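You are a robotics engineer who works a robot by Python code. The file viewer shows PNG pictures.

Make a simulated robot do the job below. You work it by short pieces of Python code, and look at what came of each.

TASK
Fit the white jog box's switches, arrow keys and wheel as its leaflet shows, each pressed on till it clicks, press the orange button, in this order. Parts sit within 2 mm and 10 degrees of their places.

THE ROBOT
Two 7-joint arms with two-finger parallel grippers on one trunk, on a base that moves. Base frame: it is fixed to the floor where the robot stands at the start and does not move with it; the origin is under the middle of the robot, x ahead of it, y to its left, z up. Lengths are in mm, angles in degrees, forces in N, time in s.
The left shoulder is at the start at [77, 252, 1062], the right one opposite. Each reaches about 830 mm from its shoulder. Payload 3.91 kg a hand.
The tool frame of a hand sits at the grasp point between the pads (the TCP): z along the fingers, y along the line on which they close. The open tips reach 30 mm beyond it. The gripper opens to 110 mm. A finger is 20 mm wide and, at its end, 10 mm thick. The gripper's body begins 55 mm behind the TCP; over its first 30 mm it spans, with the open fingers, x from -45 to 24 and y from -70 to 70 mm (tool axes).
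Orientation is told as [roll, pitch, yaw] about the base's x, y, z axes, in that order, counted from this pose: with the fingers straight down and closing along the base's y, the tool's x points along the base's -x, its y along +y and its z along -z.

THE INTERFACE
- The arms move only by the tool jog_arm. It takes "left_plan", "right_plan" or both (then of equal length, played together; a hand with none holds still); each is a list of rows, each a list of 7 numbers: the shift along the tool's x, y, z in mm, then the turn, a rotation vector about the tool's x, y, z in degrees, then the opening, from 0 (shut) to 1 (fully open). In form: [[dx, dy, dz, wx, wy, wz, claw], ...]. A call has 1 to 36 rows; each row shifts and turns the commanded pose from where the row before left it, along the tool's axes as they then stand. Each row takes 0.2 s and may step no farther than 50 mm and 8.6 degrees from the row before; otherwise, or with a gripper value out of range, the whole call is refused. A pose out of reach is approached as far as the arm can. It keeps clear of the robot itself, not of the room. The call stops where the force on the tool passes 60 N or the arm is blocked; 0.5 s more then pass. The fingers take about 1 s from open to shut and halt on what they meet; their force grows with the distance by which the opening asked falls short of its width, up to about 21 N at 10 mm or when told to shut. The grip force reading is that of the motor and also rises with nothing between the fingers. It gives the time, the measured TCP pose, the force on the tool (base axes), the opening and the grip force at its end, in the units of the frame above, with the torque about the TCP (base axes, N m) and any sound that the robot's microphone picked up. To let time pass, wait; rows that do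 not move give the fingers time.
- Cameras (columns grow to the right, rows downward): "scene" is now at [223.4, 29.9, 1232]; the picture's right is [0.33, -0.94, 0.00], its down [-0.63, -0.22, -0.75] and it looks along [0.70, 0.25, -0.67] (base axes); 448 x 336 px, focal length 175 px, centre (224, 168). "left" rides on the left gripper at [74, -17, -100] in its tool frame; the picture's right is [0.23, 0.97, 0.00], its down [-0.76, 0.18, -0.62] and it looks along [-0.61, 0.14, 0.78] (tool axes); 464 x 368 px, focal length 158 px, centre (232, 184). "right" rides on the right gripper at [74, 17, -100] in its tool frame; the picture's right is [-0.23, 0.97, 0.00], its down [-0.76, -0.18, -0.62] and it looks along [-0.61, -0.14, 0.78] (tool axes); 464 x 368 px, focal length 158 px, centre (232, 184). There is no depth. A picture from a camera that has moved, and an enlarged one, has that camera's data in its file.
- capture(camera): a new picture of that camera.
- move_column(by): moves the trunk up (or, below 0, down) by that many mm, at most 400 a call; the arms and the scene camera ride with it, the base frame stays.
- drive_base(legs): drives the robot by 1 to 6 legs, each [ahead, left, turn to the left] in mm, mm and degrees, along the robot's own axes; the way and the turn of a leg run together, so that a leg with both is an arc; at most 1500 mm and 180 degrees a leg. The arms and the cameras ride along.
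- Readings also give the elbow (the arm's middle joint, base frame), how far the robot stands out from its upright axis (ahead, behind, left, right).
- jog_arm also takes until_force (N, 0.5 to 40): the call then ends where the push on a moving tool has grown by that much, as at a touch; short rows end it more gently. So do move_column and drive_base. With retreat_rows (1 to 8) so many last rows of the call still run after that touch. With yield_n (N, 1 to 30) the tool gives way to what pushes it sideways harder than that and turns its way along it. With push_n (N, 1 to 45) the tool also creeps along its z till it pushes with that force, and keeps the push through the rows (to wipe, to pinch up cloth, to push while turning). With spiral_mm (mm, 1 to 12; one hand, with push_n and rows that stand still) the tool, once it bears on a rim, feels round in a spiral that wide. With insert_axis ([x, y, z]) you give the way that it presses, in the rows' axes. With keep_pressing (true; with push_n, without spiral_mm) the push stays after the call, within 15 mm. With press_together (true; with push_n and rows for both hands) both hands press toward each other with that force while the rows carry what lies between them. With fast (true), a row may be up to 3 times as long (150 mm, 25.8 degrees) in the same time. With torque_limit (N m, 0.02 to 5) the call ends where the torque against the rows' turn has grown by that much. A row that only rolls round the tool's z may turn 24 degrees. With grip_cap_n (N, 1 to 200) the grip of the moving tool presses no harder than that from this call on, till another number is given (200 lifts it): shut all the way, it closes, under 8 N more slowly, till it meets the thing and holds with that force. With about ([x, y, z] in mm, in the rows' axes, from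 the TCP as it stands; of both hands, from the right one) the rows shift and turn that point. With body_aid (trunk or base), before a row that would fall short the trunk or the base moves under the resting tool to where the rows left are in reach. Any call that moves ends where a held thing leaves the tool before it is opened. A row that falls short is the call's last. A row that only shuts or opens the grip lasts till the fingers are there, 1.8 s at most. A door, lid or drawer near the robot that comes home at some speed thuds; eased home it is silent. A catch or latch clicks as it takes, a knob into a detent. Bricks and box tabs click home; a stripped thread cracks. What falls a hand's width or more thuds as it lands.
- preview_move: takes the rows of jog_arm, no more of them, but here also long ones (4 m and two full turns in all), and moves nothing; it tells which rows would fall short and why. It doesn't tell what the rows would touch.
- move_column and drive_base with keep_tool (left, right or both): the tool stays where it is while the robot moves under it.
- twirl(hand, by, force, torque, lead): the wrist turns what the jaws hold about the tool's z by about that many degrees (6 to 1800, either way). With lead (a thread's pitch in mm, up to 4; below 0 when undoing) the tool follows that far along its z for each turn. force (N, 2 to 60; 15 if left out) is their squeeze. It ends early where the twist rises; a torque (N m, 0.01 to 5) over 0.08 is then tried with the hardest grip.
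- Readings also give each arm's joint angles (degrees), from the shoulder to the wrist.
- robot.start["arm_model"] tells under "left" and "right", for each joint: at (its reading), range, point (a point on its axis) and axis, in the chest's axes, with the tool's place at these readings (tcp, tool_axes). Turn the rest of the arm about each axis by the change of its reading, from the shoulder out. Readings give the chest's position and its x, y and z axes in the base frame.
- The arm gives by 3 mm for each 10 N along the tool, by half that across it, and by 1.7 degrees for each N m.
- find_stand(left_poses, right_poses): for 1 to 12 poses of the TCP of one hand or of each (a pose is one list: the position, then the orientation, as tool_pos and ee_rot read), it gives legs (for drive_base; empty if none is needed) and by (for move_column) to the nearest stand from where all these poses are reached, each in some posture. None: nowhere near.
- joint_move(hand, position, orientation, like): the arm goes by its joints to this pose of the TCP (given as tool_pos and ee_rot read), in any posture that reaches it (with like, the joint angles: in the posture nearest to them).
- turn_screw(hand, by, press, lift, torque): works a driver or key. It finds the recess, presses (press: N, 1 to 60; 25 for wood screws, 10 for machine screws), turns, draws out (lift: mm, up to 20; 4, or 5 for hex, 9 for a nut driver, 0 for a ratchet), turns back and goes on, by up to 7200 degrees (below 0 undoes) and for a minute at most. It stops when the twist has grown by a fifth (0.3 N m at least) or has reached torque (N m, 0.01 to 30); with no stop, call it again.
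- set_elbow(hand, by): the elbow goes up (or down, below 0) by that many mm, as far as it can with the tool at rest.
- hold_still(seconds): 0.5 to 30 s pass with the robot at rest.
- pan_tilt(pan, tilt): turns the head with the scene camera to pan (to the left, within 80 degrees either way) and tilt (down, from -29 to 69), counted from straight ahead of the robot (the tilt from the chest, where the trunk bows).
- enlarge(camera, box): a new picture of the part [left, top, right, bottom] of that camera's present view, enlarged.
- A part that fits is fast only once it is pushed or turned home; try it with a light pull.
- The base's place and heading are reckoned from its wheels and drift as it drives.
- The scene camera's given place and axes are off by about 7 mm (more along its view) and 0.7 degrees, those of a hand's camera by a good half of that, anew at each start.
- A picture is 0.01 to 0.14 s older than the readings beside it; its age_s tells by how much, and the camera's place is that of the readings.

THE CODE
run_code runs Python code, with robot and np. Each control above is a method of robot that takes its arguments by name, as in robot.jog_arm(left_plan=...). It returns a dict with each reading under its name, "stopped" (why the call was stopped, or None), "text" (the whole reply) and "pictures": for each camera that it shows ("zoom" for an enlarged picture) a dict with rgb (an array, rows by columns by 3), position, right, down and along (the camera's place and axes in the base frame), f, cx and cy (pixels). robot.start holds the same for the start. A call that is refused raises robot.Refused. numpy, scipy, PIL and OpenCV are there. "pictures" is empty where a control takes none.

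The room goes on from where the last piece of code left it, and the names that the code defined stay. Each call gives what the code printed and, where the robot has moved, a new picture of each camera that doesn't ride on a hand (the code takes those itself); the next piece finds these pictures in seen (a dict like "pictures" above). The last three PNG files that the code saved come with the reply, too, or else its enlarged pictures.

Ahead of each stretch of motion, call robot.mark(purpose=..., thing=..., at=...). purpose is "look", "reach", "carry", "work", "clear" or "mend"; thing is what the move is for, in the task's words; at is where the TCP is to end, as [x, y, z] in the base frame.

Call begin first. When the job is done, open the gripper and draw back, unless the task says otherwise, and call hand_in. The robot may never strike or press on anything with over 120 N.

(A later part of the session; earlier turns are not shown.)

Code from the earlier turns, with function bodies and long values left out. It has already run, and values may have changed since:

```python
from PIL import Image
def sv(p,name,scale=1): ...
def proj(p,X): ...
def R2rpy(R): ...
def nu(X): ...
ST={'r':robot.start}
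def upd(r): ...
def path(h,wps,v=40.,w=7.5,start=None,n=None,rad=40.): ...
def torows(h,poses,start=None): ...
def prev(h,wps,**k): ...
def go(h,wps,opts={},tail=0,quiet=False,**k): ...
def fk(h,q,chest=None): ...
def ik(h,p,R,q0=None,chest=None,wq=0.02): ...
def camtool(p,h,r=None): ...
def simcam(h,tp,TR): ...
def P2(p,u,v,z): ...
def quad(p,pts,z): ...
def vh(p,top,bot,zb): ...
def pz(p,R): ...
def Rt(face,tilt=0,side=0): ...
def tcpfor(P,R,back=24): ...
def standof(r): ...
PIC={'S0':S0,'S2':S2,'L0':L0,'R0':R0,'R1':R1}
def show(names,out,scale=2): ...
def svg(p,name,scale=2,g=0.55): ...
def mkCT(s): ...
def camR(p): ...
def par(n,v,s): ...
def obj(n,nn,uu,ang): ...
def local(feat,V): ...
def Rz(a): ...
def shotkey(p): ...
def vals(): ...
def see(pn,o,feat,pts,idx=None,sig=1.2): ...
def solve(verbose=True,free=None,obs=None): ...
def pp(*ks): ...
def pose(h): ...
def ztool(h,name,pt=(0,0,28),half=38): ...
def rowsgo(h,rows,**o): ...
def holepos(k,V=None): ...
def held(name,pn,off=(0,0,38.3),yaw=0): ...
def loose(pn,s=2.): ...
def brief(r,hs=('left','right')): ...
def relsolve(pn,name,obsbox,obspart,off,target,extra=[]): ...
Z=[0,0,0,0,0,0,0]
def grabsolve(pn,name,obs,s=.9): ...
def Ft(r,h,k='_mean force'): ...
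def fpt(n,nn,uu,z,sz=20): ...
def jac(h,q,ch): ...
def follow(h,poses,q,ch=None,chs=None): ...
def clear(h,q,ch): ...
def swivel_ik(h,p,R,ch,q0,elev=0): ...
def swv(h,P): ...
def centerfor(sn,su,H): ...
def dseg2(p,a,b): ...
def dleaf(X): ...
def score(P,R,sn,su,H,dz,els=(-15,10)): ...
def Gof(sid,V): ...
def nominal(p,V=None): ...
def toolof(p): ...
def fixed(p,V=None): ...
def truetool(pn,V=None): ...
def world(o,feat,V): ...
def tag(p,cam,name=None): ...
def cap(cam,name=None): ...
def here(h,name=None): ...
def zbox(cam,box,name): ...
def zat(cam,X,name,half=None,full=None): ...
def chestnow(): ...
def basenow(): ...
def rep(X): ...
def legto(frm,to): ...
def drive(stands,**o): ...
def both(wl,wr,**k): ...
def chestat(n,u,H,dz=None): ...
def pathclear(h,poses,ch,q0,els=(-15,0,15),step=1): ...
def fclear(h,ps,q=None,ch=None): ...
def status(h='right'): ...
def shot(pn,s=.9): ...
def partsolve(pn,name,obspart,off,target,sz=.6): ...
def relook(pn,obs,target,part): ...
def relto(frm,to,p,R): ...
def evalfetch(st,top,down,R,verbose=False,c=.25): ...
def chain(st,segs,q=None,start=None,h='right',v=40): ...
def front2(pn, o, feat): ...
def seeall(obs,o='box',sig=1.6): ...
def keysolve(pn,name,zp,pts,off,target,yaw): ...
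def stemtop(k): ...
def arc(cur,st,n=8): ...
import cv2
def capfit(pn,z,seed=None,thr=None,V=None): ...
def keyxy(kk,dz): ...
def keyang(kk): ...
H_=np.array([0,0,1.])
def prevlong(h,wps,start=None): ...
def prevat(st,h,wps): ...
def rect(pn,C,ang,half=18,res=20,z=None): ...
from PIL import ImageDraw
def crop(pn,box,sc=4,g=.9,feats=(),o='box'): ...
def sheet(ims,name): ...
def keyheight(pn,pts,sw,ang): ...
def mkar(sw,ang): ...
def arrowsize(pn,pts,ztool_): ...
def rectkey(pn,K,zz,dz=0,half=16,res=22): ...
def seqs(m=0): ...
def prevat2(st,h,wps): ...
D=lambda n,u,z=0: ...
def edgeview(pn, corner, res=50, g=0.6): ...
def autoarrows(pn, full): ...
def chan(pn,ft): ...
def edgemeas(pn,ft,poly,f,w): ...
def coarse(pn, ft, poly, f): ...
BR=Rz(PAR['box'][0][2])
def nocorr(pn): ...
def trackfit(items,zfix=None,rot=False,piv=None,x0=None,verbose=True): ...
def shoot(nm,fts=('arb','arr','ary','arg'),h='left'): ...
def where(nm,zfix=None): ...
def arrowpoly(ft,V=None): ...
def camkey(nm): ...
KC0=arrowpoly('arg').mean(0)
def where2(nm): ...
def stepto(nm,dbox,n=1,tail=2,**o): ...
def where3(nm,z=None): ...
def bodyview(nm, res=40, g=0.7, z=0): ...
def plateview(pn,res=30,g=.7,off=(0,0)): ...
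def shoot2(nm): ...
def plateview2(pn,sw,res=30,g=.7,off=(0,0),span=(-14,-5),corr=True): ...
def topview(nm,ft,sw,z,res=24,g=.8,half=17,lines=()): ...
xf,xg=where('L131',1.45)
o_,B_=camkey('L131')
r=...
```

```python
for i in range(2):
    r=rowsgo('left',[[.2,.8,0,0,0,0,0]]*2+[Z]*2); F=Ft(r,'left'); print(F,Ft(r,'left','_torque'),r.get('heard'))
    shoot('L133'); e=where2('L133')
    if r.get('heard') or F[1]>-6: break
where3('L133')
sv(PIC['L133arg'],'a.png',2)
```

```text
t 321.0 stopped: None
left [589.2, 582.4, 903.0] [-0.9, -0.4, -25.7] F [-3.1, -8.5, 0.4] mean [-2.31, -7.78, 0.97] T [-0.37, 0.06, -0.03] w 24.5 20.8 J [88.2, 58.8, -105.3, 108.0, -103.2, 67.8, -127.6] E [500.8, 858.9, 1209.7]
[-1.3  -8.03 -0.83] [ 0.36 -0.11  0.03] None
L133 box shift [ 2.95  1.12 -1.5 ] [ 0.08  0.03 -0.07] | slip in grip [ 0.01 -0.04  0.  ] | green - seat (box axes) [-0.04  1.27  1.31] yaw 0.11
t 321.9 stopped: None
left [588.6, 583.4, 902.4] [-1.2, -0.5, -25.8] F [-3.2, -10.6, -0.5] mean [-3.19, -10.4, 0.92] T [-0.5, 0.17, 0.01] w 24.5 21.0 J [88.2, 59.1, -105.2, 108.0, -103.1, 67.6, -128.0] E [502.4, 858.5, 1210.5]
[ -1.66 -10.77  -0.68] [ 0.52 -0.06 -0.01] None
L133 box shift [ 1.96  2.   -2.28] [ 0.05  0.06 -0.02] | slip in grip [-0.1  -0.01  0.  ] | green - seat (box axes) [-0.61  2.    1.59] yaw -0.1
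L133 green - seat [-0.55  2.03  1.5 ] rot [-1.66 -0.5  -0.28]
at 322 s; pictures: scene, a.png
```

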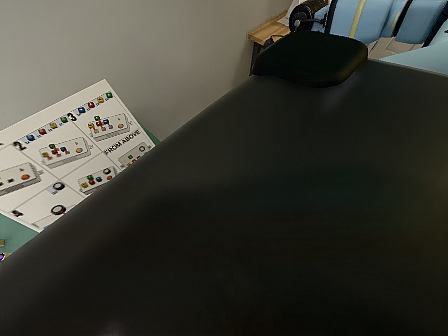

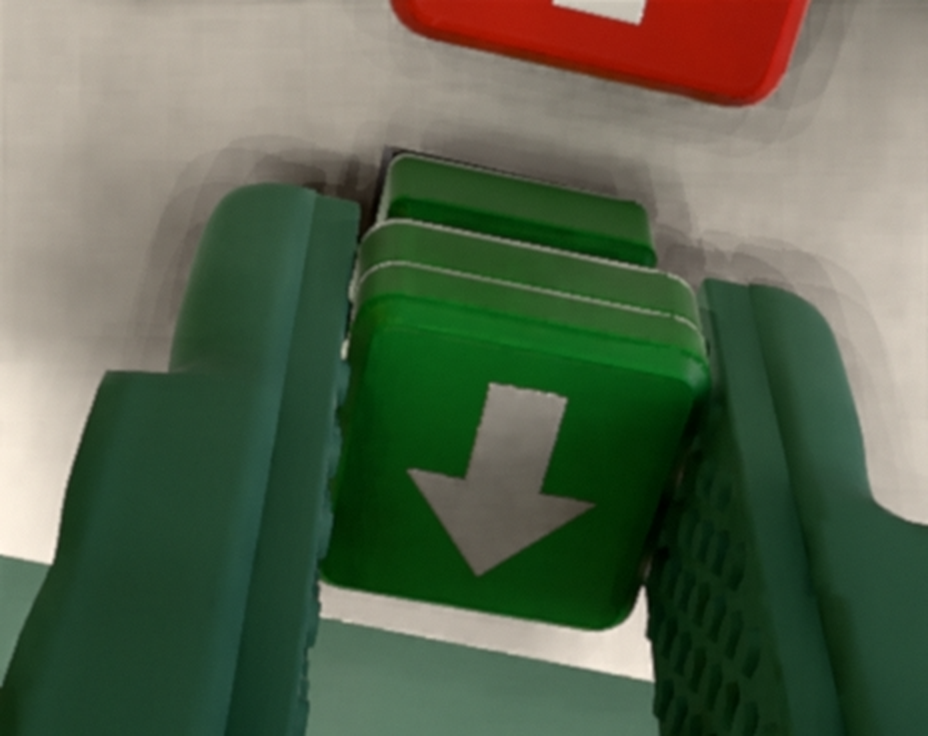

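```python
r=rowsgo('left',[[-.5,0,-1.8,0,0,0,0]]+[Z]*2); F=Ft(r,'left'); print(F,Ft(r,'left','_contact_force'),Ft(r,'left','_torque'),r.get('heard'))
shoot('L134'); e=where2('L134'); where3('L134')
sv(PIC['L134arg'],'a.png',2)
```

```text
t 322.6 stopped: None
left [589.5, 582.0, 903.1] [-1.1, -0.3, -25.7] F [-3.3, -9.7, -2.9] mean [-3.08, -9.59, -3.25] T [-0.41, 0.13, 0.0] w 24.5 20.9 J [88.3, 59.2, -105.2, 108.1, -103.0, 67.8, -127.9] E [502.4, 858.5, 1210.5]
[-1.37 -9.91  3.45] [ -1.22 -10.11   3.1 ] [ 0.43 -0.06 -0.  ] None
L134 box shift [ 3.    1.44 -2.19] [-0.02  0.04 -0.03] | slip in grip [-0.19  0.07  0.  ] | green - seat (box axes) [-0.76  2.4   2.32] yaw 0.0
L134 green - seat [-0.57  2.45  2.05] rot [-2.46 -0.29 -0.15]
at 323 s; pictures: scene, a.png
```

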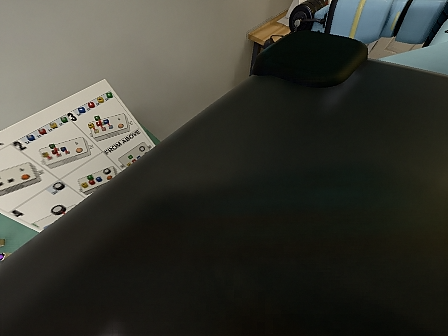

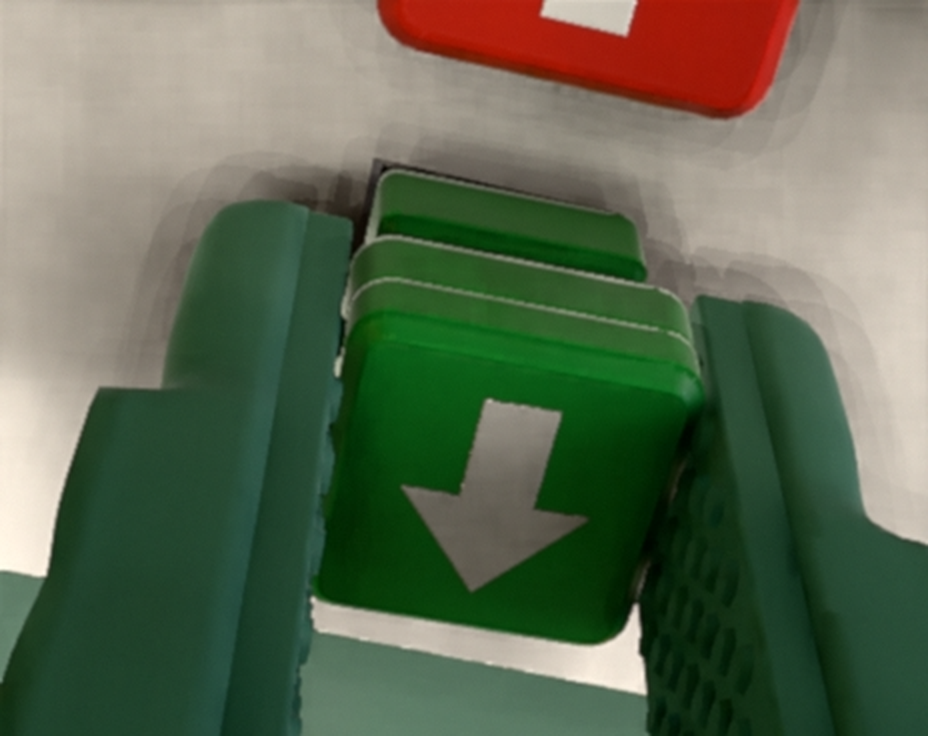

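```python
r=rowsgo('left',[[-.2,-3.4,1.0,0,0,0,0],[-.2,-3.2,1.2,0,0,0,0]]+[Z]*2); print(Ft(r,'left'),Ft(r,'left','_torque'),r.get('heard'))
shoot('L135'); e=where2('L135'); where3('L135')
r=rowsgo('left',[[0,0,0,0,0,1.2,0]]*8+[Z]*2,torque_limit=.25); print(Ft(r,'left','_contact_force'),Ft(r,'left','_torque'),r.get('heard'))
shoot('L136'); 
sv(PIC['L136arg'],'a.png',2)
```

```text
t 323.5 stopped: None
left [589.9, 581.5, 901.7] [0.0, 0.0, -25.5] F [0.4, -0.7, 0.7] mean [-0.7, -0.59, 0.6] T [-0.04, 0.0, 0.01] w 24.5 21.4 J [88.2, 58.2, -105.3, 107.8, -103.6, 68.7, -126.8] E [505.6, 853.8, 1208.3]
[ 0.38 -0.83 -0.6 ] [ 0.04 -0.02 -0.01] None
L135 box shift [ 3.08  2.7  -1.5 ] [ 0.04  0.06 -0.16] | slip in grip [-0.2   0.13  0.  ] | green - seat (box axes) [-0.08  1.23  0.76] yaw 0.15
L135 green - seat [-0.03  1.25  0.69] rot [-1.5  -0.16  0.01]
t 326.2 stopped: stopped in row 8 (left hand): the torque grew by the amount asked; the commanded pose is now the measured one
left [589.7, 581.0, 901.2] [0.1, 0.1, -33.2] F [0.2, 0.3, -0.3] mean None T [0.04, -0.01, 0.21] w 24.5 20.3 J [88.3, 58.0, -105.5, 107.7, -103.6, 68.8, -134.4] E [505.9, 851.8, 1211.6]
[-0.    0.36  0.3 ] [-0.04  0.01 -0.21] None
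at 326 s; pictures: scene, a.png
```

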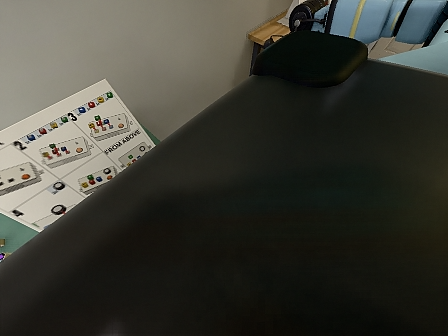

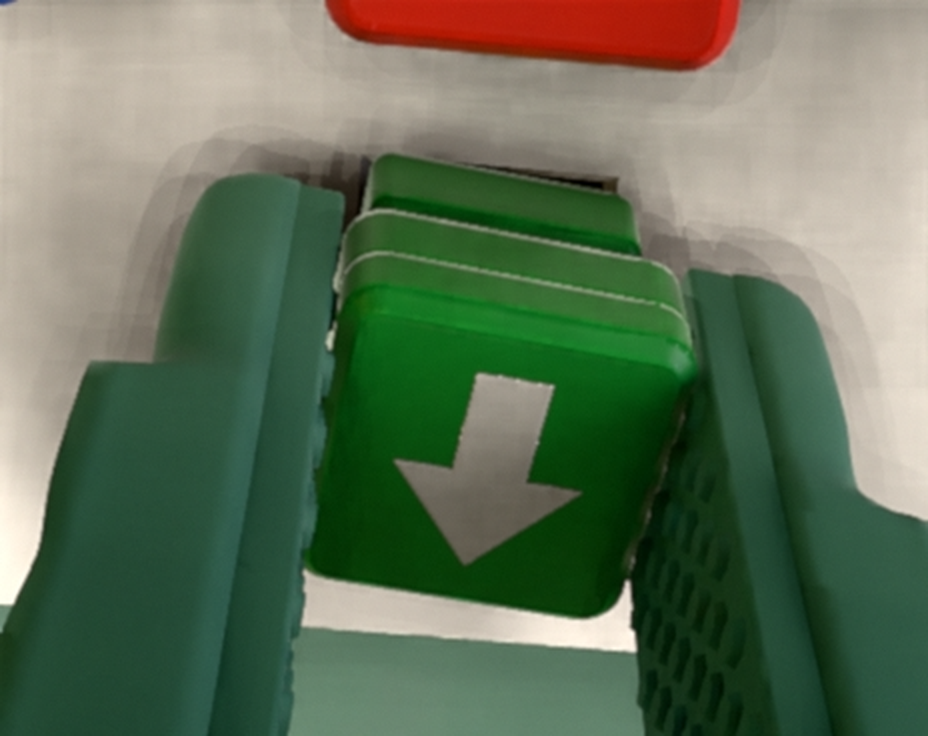

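```python
for i in range(3):
    r=rowsgo('left',[[0,0,0,0,0,.35,0],[-.4,-.3,-1.8,0,0,0,0]]+[Z]*2); F=Ft(r,'left'); print(F,Ft(r,'left','_torque'),r.get('heard'))
    if r.get('heard') or F[2]<2+i*2: break
shoot('L137'); 
try: where2('L137')
except Exception as ex: print(ex)
sv(PIC['L137arg'],'a.png',2)
```

```text
t 327.0 stopped: None
left [589.8, 581.2, 902.1] [0.2, 0.2, -33.2] F [-1.2, 1.9, -0.2] mean [-0.59, 2.19, 0.37] T [0.1, -0.03, 0.22] w 24.5 21.0 J [88.5, 57.8, -105.5, 107.7, -103.5, 69.1, -134.3] E [507.1, 854.1, 1209.2]
[ 1.69  1.51 -0.36] [-0.1   0.03 -0.22] None
L137 box shift [ 2.51  0.75 -0.96] [ 0.01  0.02 -0.15] | slip in grip [-0.21  0.17 -0.  ] | green - seat (box axes) [0.07 0.67 1.4 ] yaw -7.5
at 327 s; pictures: scene, a.png
```

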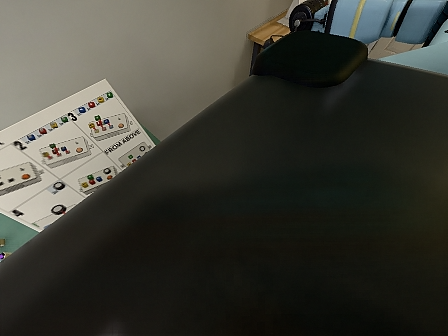

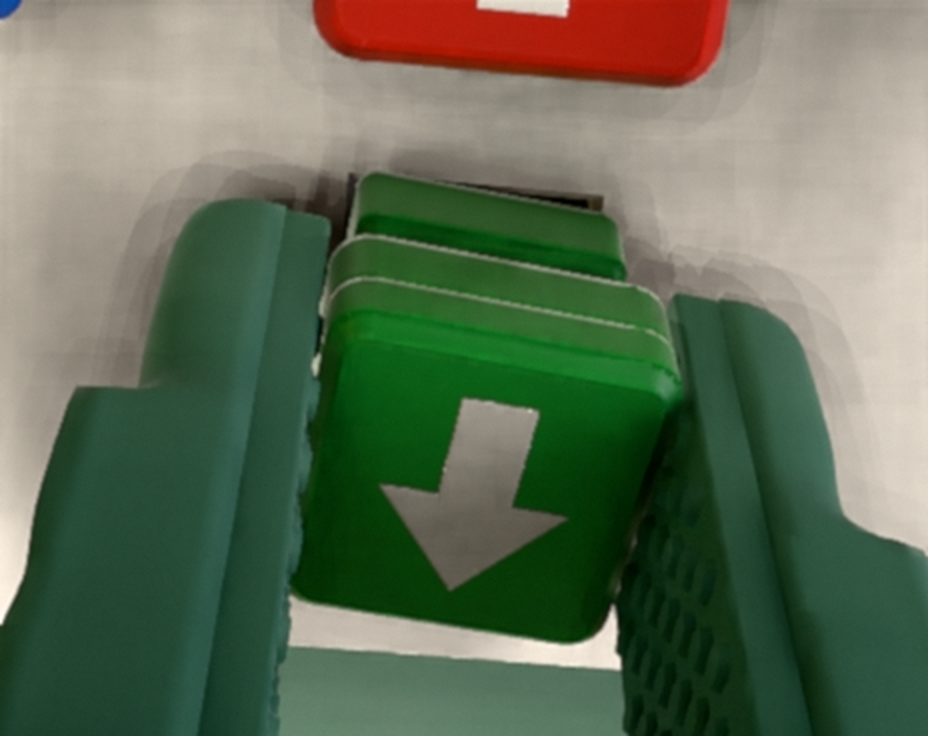

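```python
r=rowsgo('left',[[.2,.1,-2.2,0,0,.3,0]]+[Z]*2); F=Ft(r,'left'); print(F,Ft(r,'left','_torque'),r.get('heard'))
shoot('L138'); where2('L138')
sv(PIC['L138arg'],'a.png',2)
```

```text
t 327.7 stopped: None
left [589.9, 581.0, 902.6] [0.4, 0.3, -33.7] F [-1.1, 1.8, -5.1] mean [-0.97, 1.91, -4.37] T [0.13, 0.07, 0.26] w 24.5 20.5 J [88.6, 57.7, -105.5, 107.7, -103.4, 69.4, -134.8] E [507.9, 851.0, 1213.0]
[1.84 1.02 4.39] [-0.07  0.13 -0.26] None
L138 box shift [ 2.11  1.74 -0.29] [ 0.    0.03 -0.03] | slip in grip [-0.2   0.17 -0.  ] | green - seat (box axes) [0.19 0.56 1.91] yaw -7.86
at 328 s; pictures: scene, a.png
```

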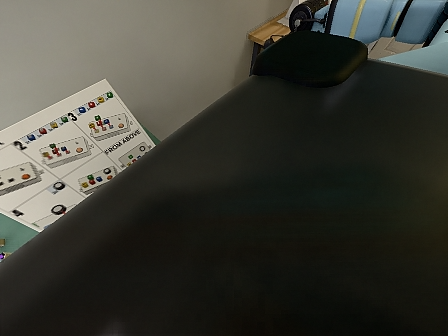

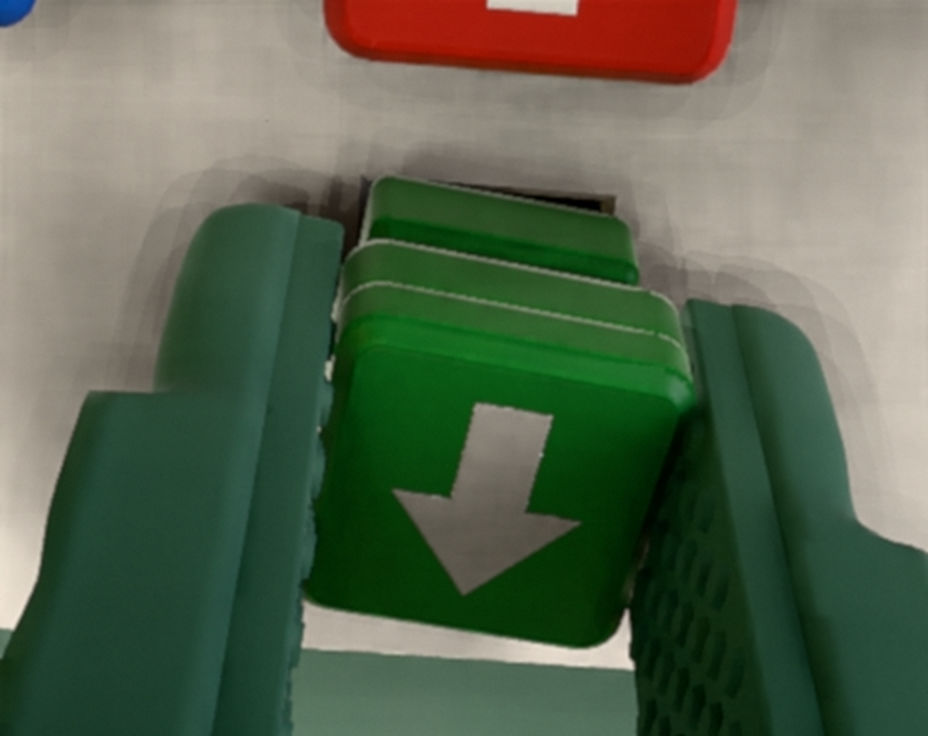

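```python
r=rowsgo('left',[[.2,0,-2.2,0,0,.3,0]]+[Z]*2); F=Ft(r,'left'); print(F,Ft(r,'left','_torque'),r.get('heard'))
shoot('L139'); where2('L139')
sv(PIC['L139arg'],'a.png',2)
```

```text
t 328.4 stopped: None
left [590.7, 579.9, 906.5] [0.3, 0.1, -34.2] F [0.8, 0.1, -0.2] mean [0.45, -0.08, -0.33] T [-0.02, -0.01, 0.03] w 24.5 20.6 J [88.9, 58.1, -105.2, 108.1, -103.1, 69.6, -135.4] E [507.1, 852.2, 1212.3]
  >> heard: pop
[-0.42  0.19  0.33] [ 0.01 -0.02 -0.03] pop
L139 box shift [ 2.56  2.62 -1.96] [ 0.07  0.05 -0.05] | slip in grip [-0.19  0.15 -0.  ] | green - seat (box axes) [0.67 0.51 6.06] yaw -8.39
at 328 s; pictures: scene, a.png
```

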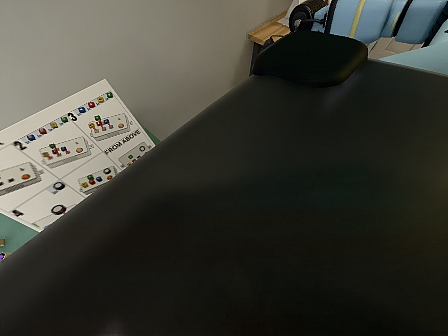

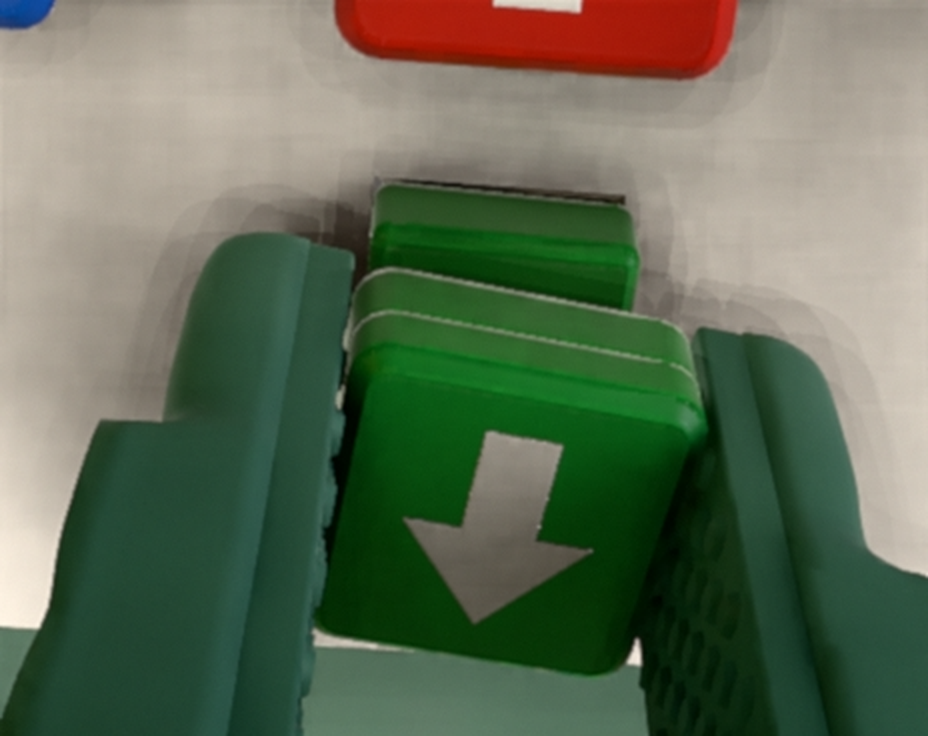

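```python
print(ST['r']['text'].split('\n')[-3:])
Image.fromarray(np.hstack([np.vstack([bodyview(n,res=34) for n in ['L130','L131','L132','L135']]),np.vstack([bodyview(n,res=34) for n in ['L136','L137','L138','L139']])])).save('b.png')
```

```text
['chest axes: [[0.89, -0.429, -0.1546], [0.4342, 0.9008, -0.0001], [0.1393, -0.0671, 0.988]]', 'head pan, tilt: [-48.0, 62.0]', 'heard: pop']
at 328 s; pictures: b.png
```

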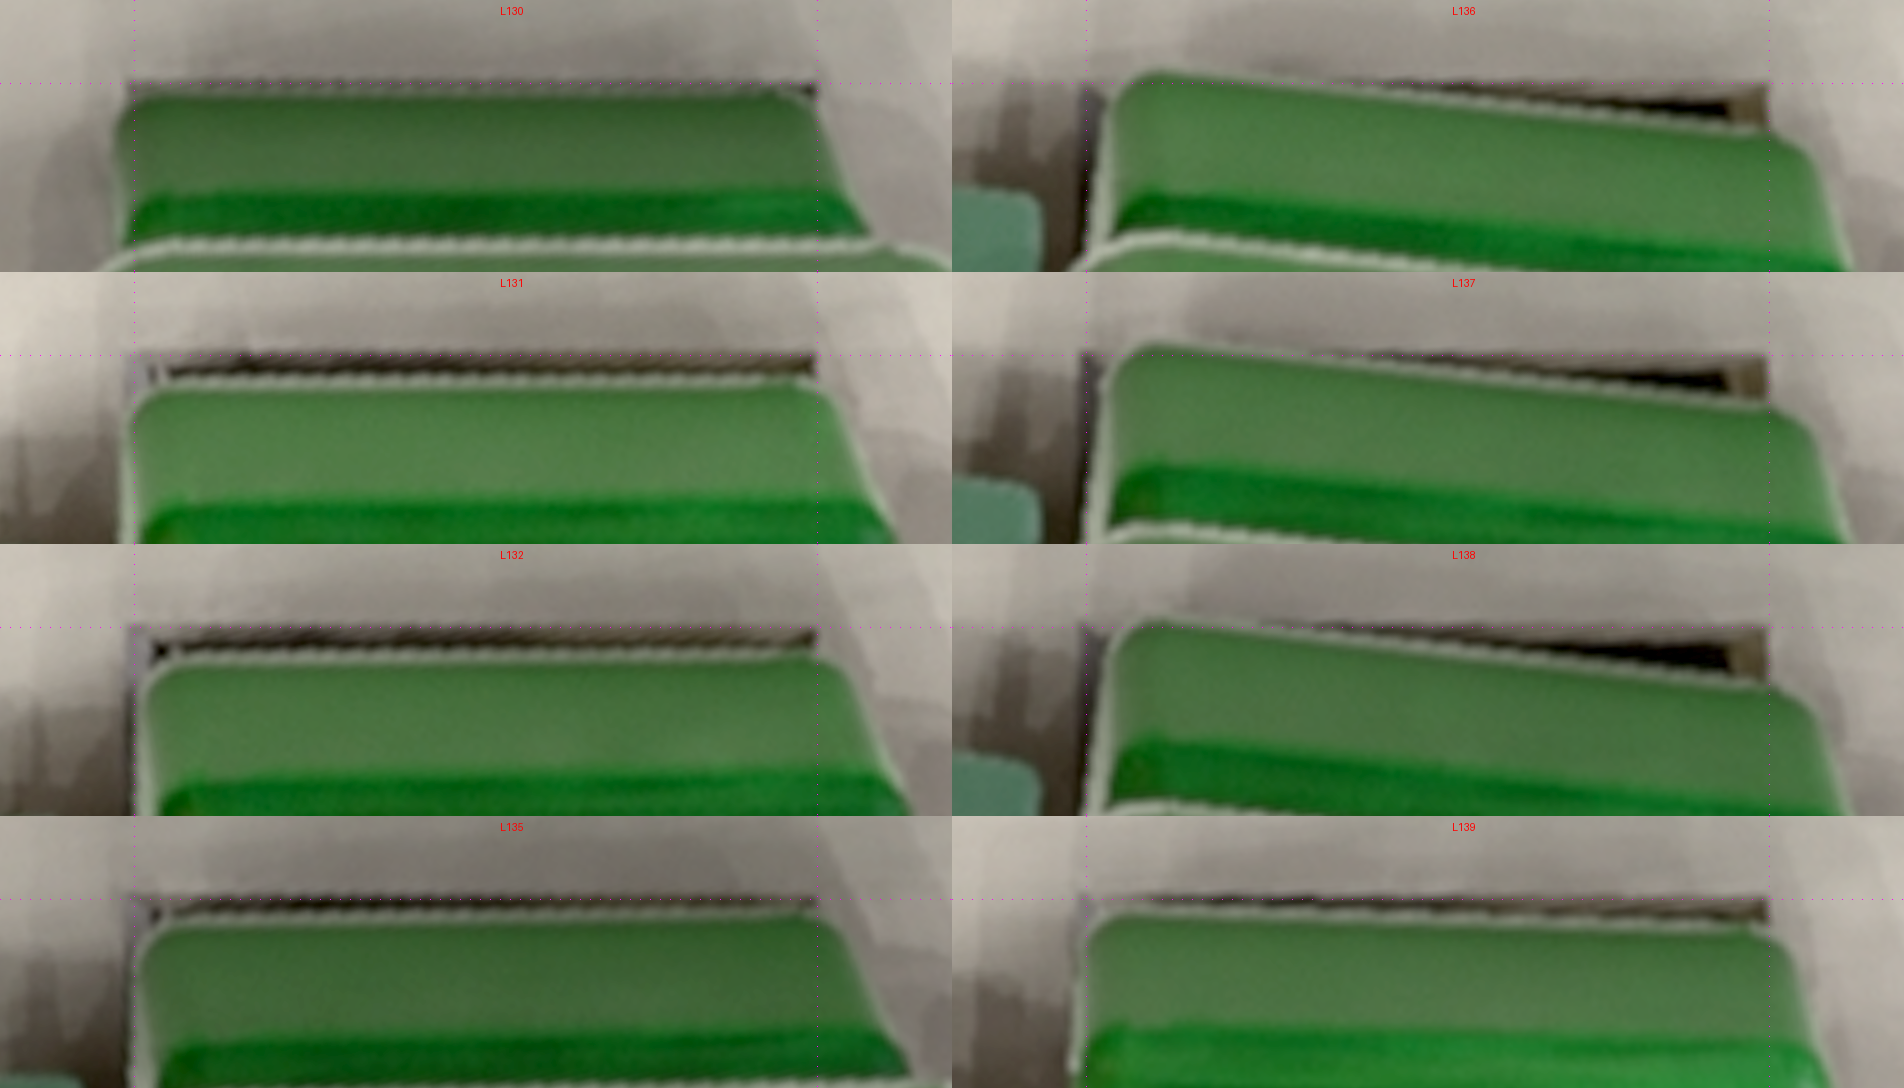

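```python
ks=['L72a','L75a','L76a','L77a','L78a','L83a','L84a','L85a','L86a','L105a','L106a','L107a','L108a','L109a','L110a','L111a','L112a','L113a']
ims=[plateview(k,res=20,off=(3.5,1.5),g=.75) for k in ks]
def pv2(pn):
    f=nocorr(pn); res=20; a=(np.arange(32*res)+.5)/res-16; b=(np.arange(11*res)+.5)/res-14.5; A,B=np.meshgrid(a,b)
    X=holepos('g')+(A[...,None]+1.5)*BR[:,1]+(B[...,None]+3.5)*BR[:,0]
    uv=proj(f,X); im=cv2.remap(np.ascontiguousarray(PIC[pn]['rgb']),(uv[...,0]-.5).astype(np.float32),(uv[...,1]-.5).astype(np.float32),cv2.INTER_CUBIC); im=((im/255.)**.75*255).astype(np.uint8)
    I=Image.fromarray(im); ImageDraw.Draw(I).text((300,5),pn,fill=(255,0,0)); return np.asarray(I)
ims=[pv2(k) for k in ks]
Image.fromarray(np.hstack([np.vstack(ims[:6]),np.vstack(ims[6:12]),np.vstack(ims[12:])])).save('a.png')
```

```text
at 328 s; pictures: a.png
```

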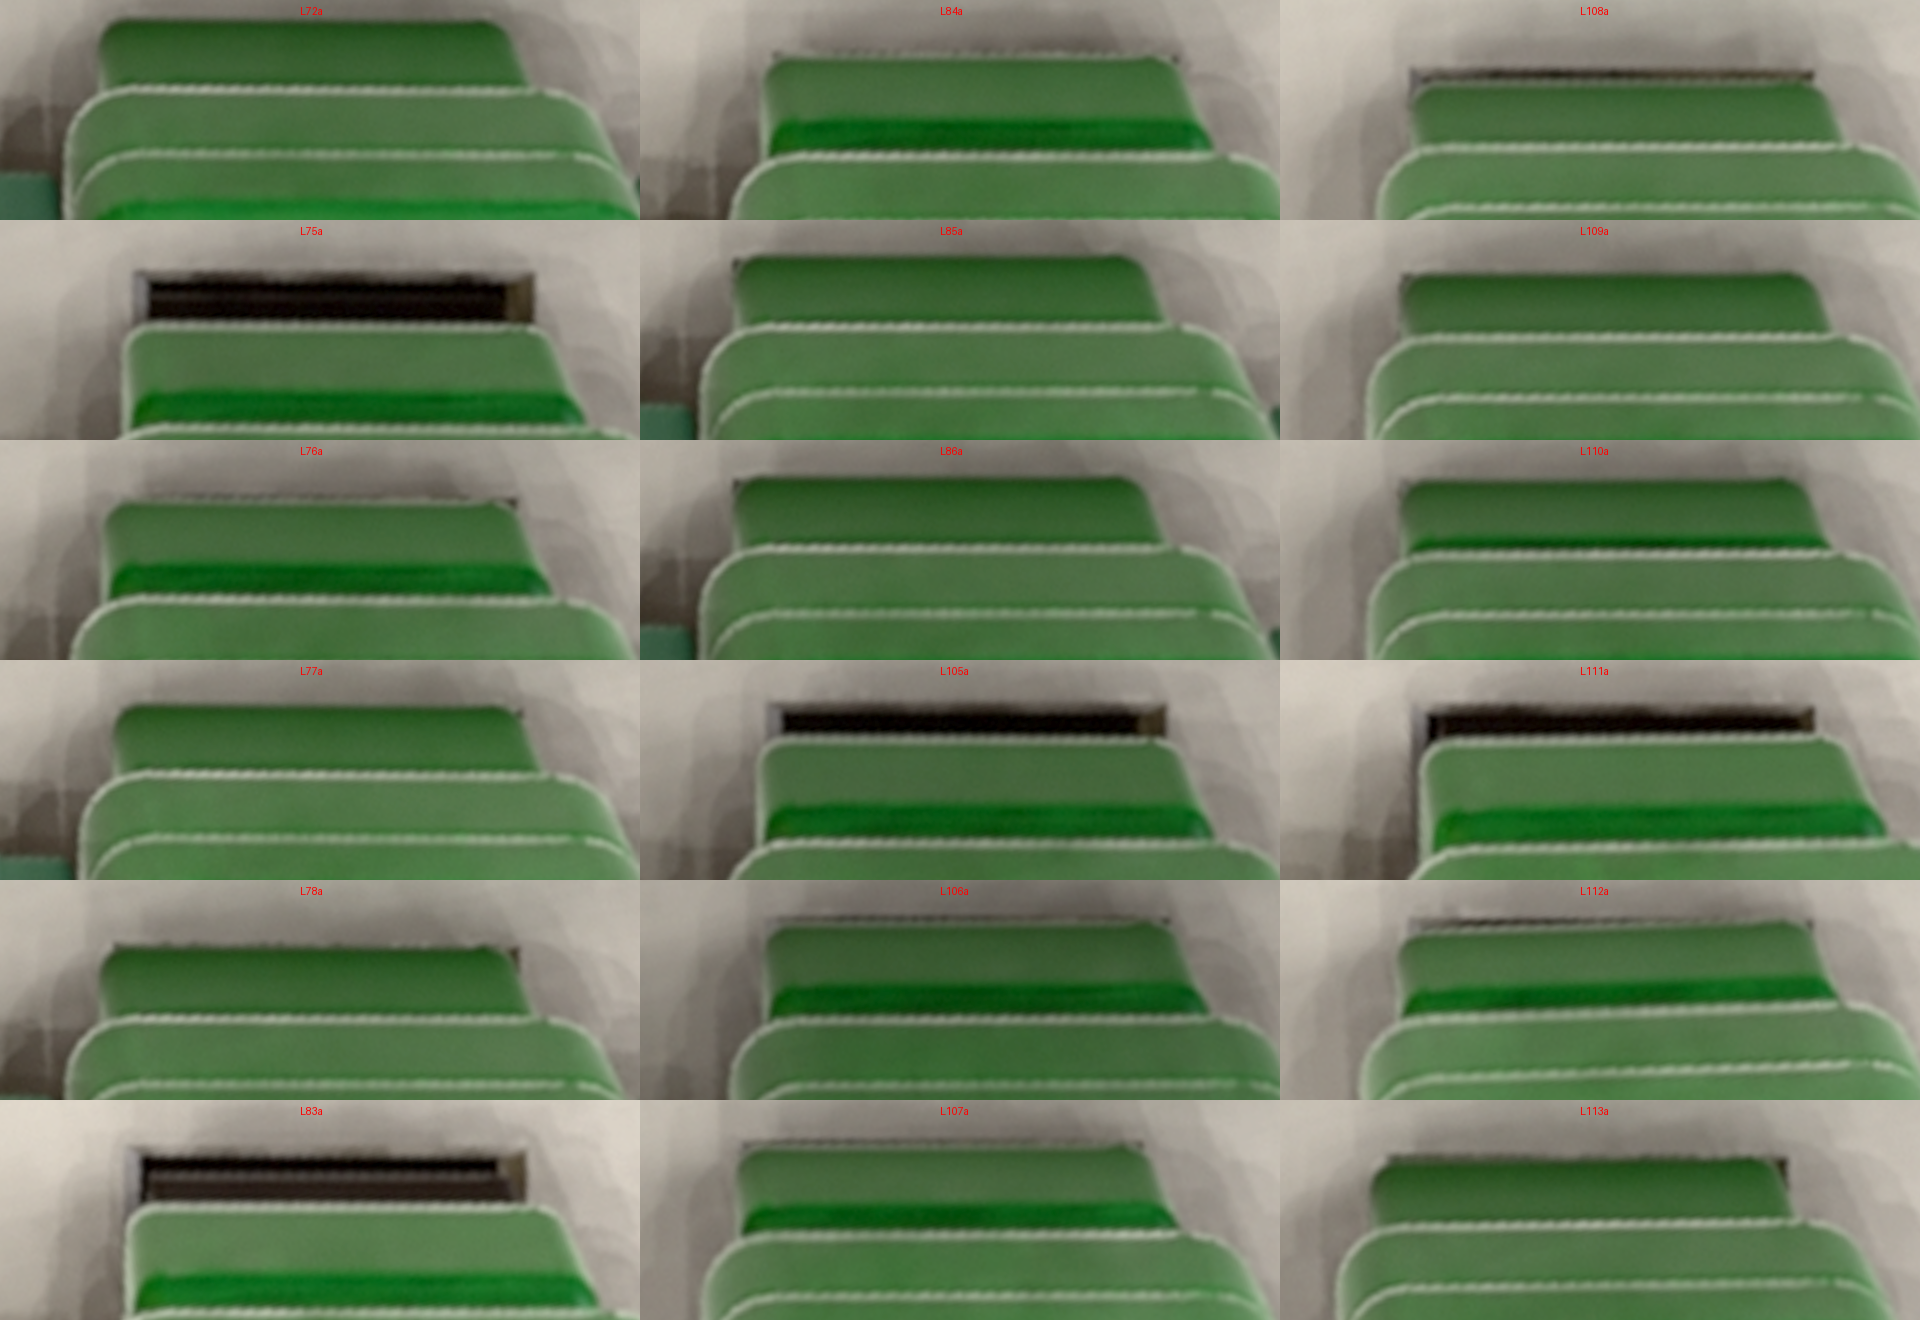

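```python
robot.mark(purpose='mend',thing='green switch',at=rep(holepos('g')+H_*(25+30)+BR[:,1]*16.3))
r=rowsgo('left',[[0,0,-4,0,0,0,0],[.1,0,-4.2,0,0,-4.25,0],[.2,7,-.3,0,0,-4.25,0],[0,8.8,0,0,0,0,0],Z,Z]); print(Ft(r,'left'),r.get('heard'))
def shoot3(nm):
    shoot(nm); f=PIC[nm+'_full']
    zat('left',holepos('g')+H_*8+BR[:,0]*-4,nm+'arg',38.7,f)
    xf,pv=trackfit([(nm+ft,ft) for ft in ('arb','arr','ary')],piv=KC0,verbose=False)
    tp,R=toolof(PIC[nm+'arg']); tip=BR.T@(tp+R@np.array([0,-16.3,30.])-holepos('g'))-xf[:3]; print(nm,'fingertip rel. hole',tip.round(2),'rpy',R2rpy(R).round(1)); return tip
tip=shoot3('L140')
sv(PIC['L140arg'],'a.png',2)
Image.fromarray(np.vstack([bodyview(n) for n in ['L139','L140']])).save('b.png')
```

```text
t 329.7 stopped: None
left [596.9, 593.9, 914.9] [0.1, 0.1, -26.1] F [0.2, 0.2, 0.5] mean [0.35, -0.15, 0.33] T [0.02, -0.01, 0.03] w 24.5 20.7 J [89.1, 60.4, -104.1, 108.3, -102.4, 70.5, -129.6] E [499.7, 864.2, 1214.0]
[-0.38  0.02 -0.33] None
L140 fingertip rel. hole [-0.66 -0.96 25.38] rpy [  0.3   0.  -26.3]
at 330 s; pictures: scene, a.png, b.png
```

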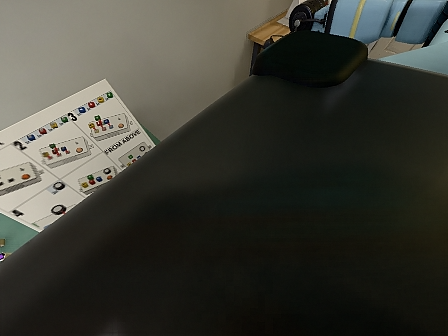

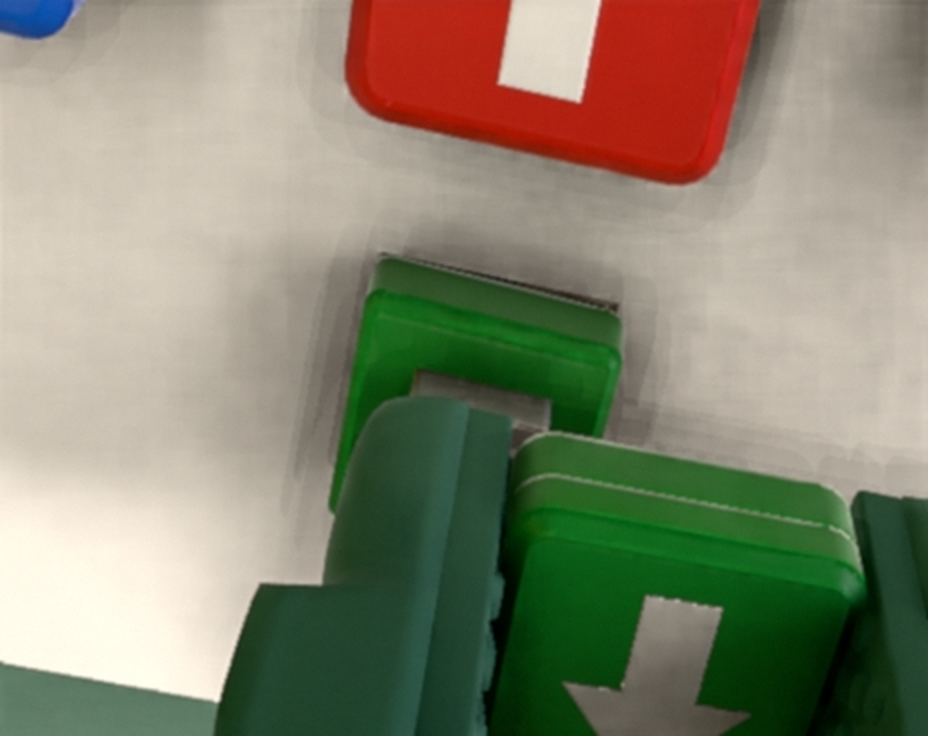

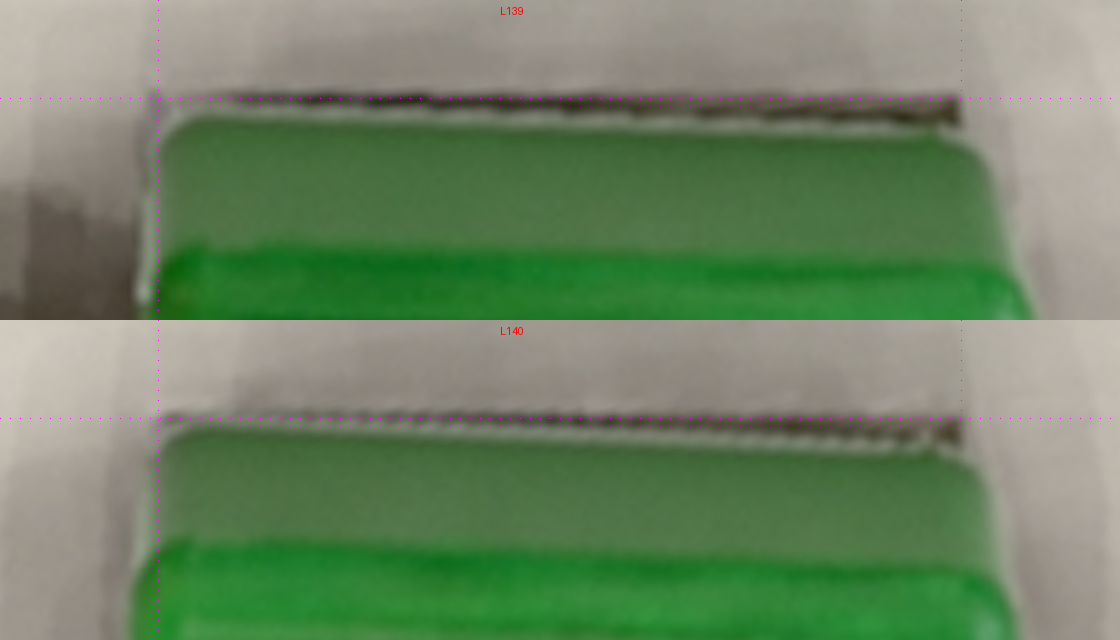

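```python
robot.mark(purpose='work',thing='green switch',at=rep(holepos('g')+H_*(17.8+30)+BR[:,1]*16.3))
r=rowsgo('left',[[-.5,.7,1.2,0,0,-.5,0],[0,0,2.6,0,0,0,0],[0,0,2.6,0,0,0,0],Z,Z]); print(Ft(r,'left'),r.get('heard'))
tip=shoot3('L141')
sv(PIC['L141arg'],'a.png',2)
Image.fromarray(np.vstack([bodyview(n) for n in ['L140','L141']])).save('b.png')
```

```text
t 330.8 stopped: None
left [596.4, 594.3, 909.6] [0.2, 0.1, -25.5] F [-0.8, 0.2, 1.6] mean [0.23, 0.23, 0.5] T [-0.01, -0.03, -0.01] w 24.5 21.2 J [88.5, 60.3, -104.2, 107.8, -102.8, 69.9, -129.2] E [499.0, 865.8, 1212.7]
[-0.11  0.31 -0.5 ] None
L141 fingertip rel. hole [-0.87  0.17 20.04] rpy [  0.3   0.1 -25.8]
at 331 s; pictures: scene, a.png, b.png
```

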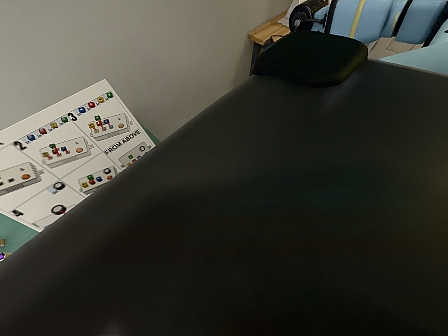

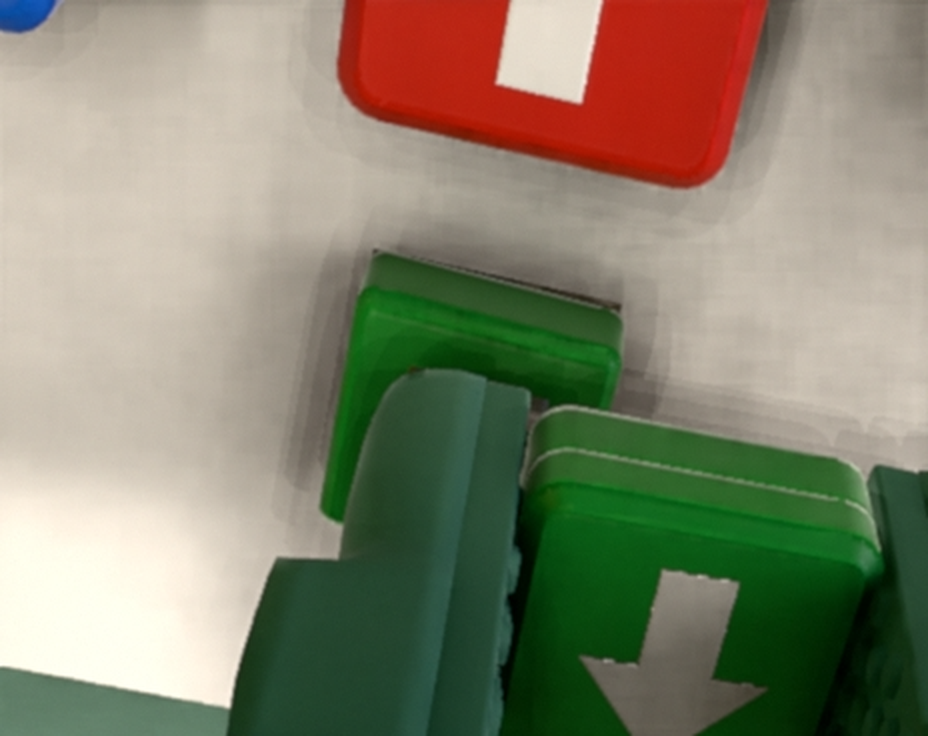

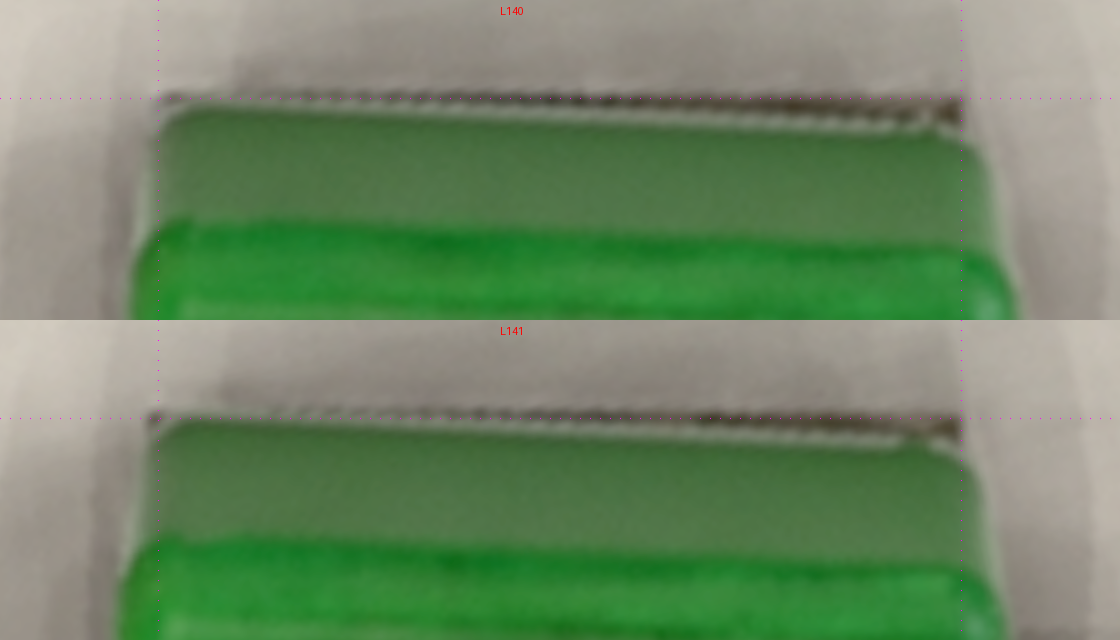

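```python
r=rowsgo('left',[[0,.05,.8,0,0,-1.2,0],[.8,.9,3.6,0,0,0,0],[.7,.8,3.8,0,0,0,0],[.8,.9,3.6,0,0,0,0],Z,Z,Z],about=[0,-16.3,30]); print(Ft(r,'left'),r.get('heard'))
tip=shoot3('L142')
sv(PIC['L142arg'],'a.png',2)
Image.fromarray(np.vstack([bodyview(n) for n in ['L141','L142']])).save('b.png')
```

```text
t 332.3 stopped: None
left [595.9, 594.8, 905.6] [-0.6, -0.3, -24.4] F [-0.4, 0.7, 23.5] mean [0.85, 0.55, 23.85] T [-0.36, 0.14, 0.02] w 24.5 21.3 J [87.8, 60.8, -103.9, 107.7, -102.9, 68.8, -128.8] E [497.2, 867.8, 1213.4]
  >> heard: snap
[ -0.67   0.6  -23.85] snap
L142 fingertip rel. hole [-0.91  0.05 18.27] rpy [ -0.6  -0.4 -24.8]
at 332 s; pictures: scene, a.png, b.png
```

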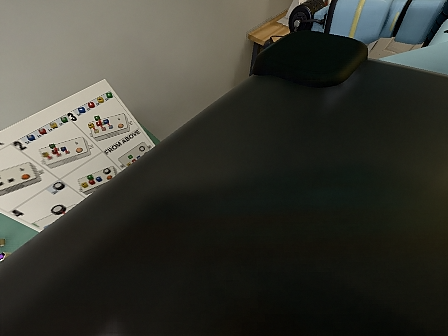

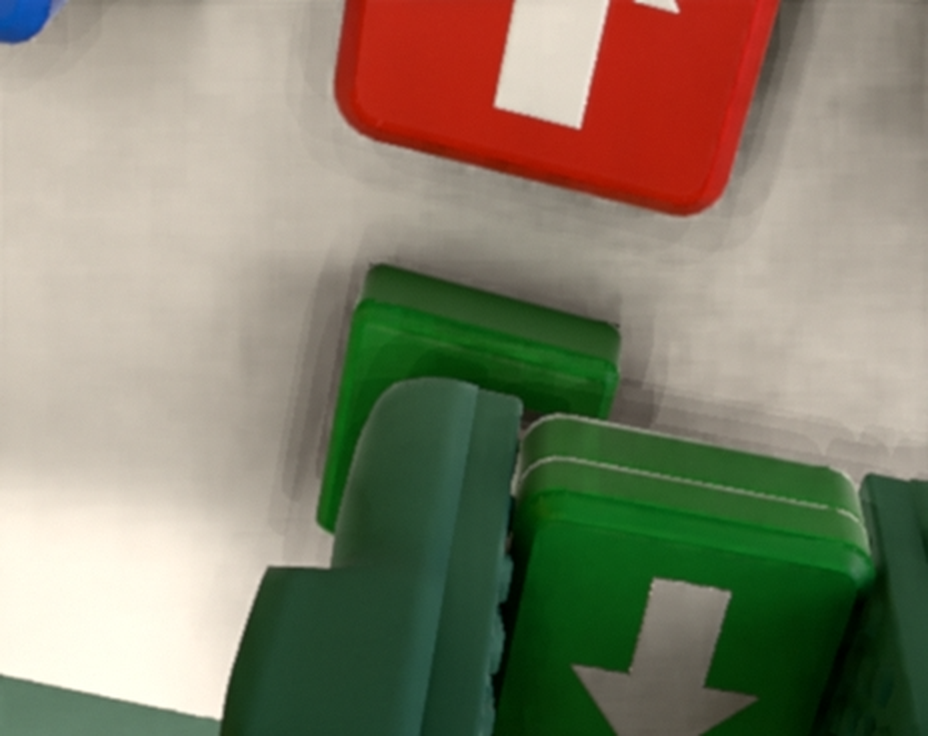

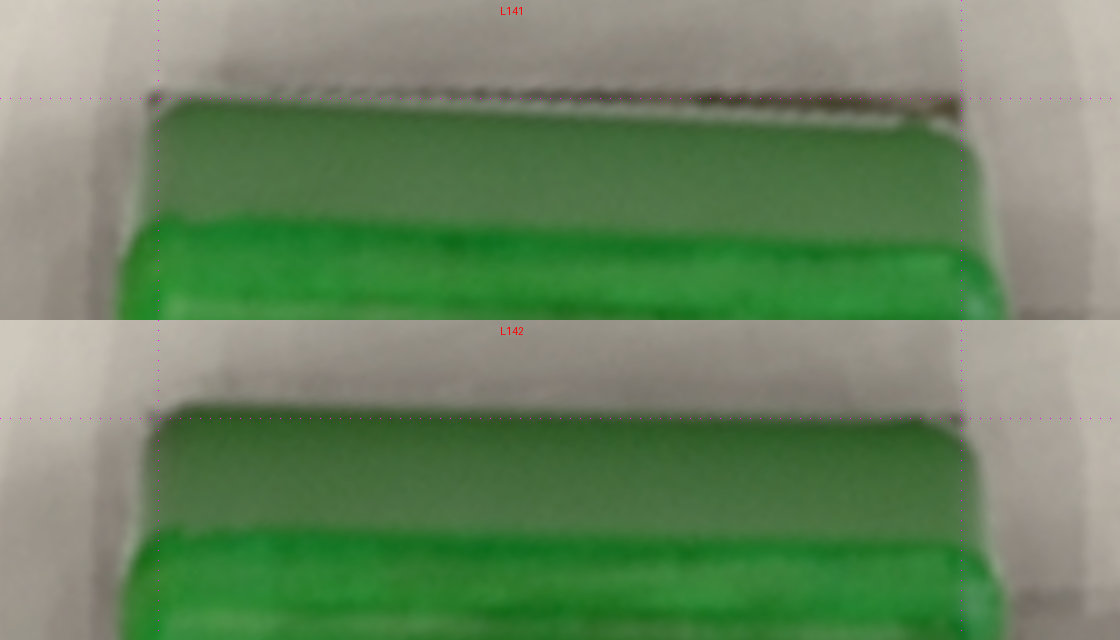

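```python
robot.mark(purpose='carry',thing='green arrow key',at=rep(holepos('g')+H_*(24.5+30)))
r=rowsgo('left',[[-1.2,-.8,-3.8,0,0,0,0],[-.8,-.8,-3.8,0,0,0,0],[-.6,-.7,-3.2,0,0,0,0],[0,0,-3.5,0,0,0,0],[0,0,-3.2,0,0,0,0],[0,-8,0,0,0,1.0,0],[-.3,-8.2,0,0,0,0,0],[0,0,2.0,0,0,0,0],Z,Z]); print(Ft(r,'left'),r.get('heard'))
shoot('L143'); e=where2('L143'); where3('L143')
sv(PIC['L143arg'],'a.png',2)
Image.fromarray(np.vstack([bodyview(n) for n in ['L142','L143']])).save('b.png')
```

```text
t 334.4 stopped: None
left [590.8, 580.4, 913.3] [0.3, -0.1, -25.2] F [-0.4, -0.1, -0.1] mean [0.1, -0.18, -0.21] T [0.02, 0.02, 0.0] w 24.5 21.0 J [88.3, 58.5, -103.3, 108.5, -103.2, 71.0, -126.5] E [505.6, 853.2, 1212.3]
[-0.17 -0.12  0.21] None
L143 box shift [ 2.93  2.21 -1.46] [ 0.14  0.01 -0.08] | slip in grip [-0.21  0.11 -0.  ] | green - seat (box axes) [ 1.34  0.72 12.22] yaw 0.53
L143 green - seat [ 1.72  0.82 11.64] rot [-0.83 -0.18  0.45]
at 334 s; pictures: scene, a.png, b.png
```

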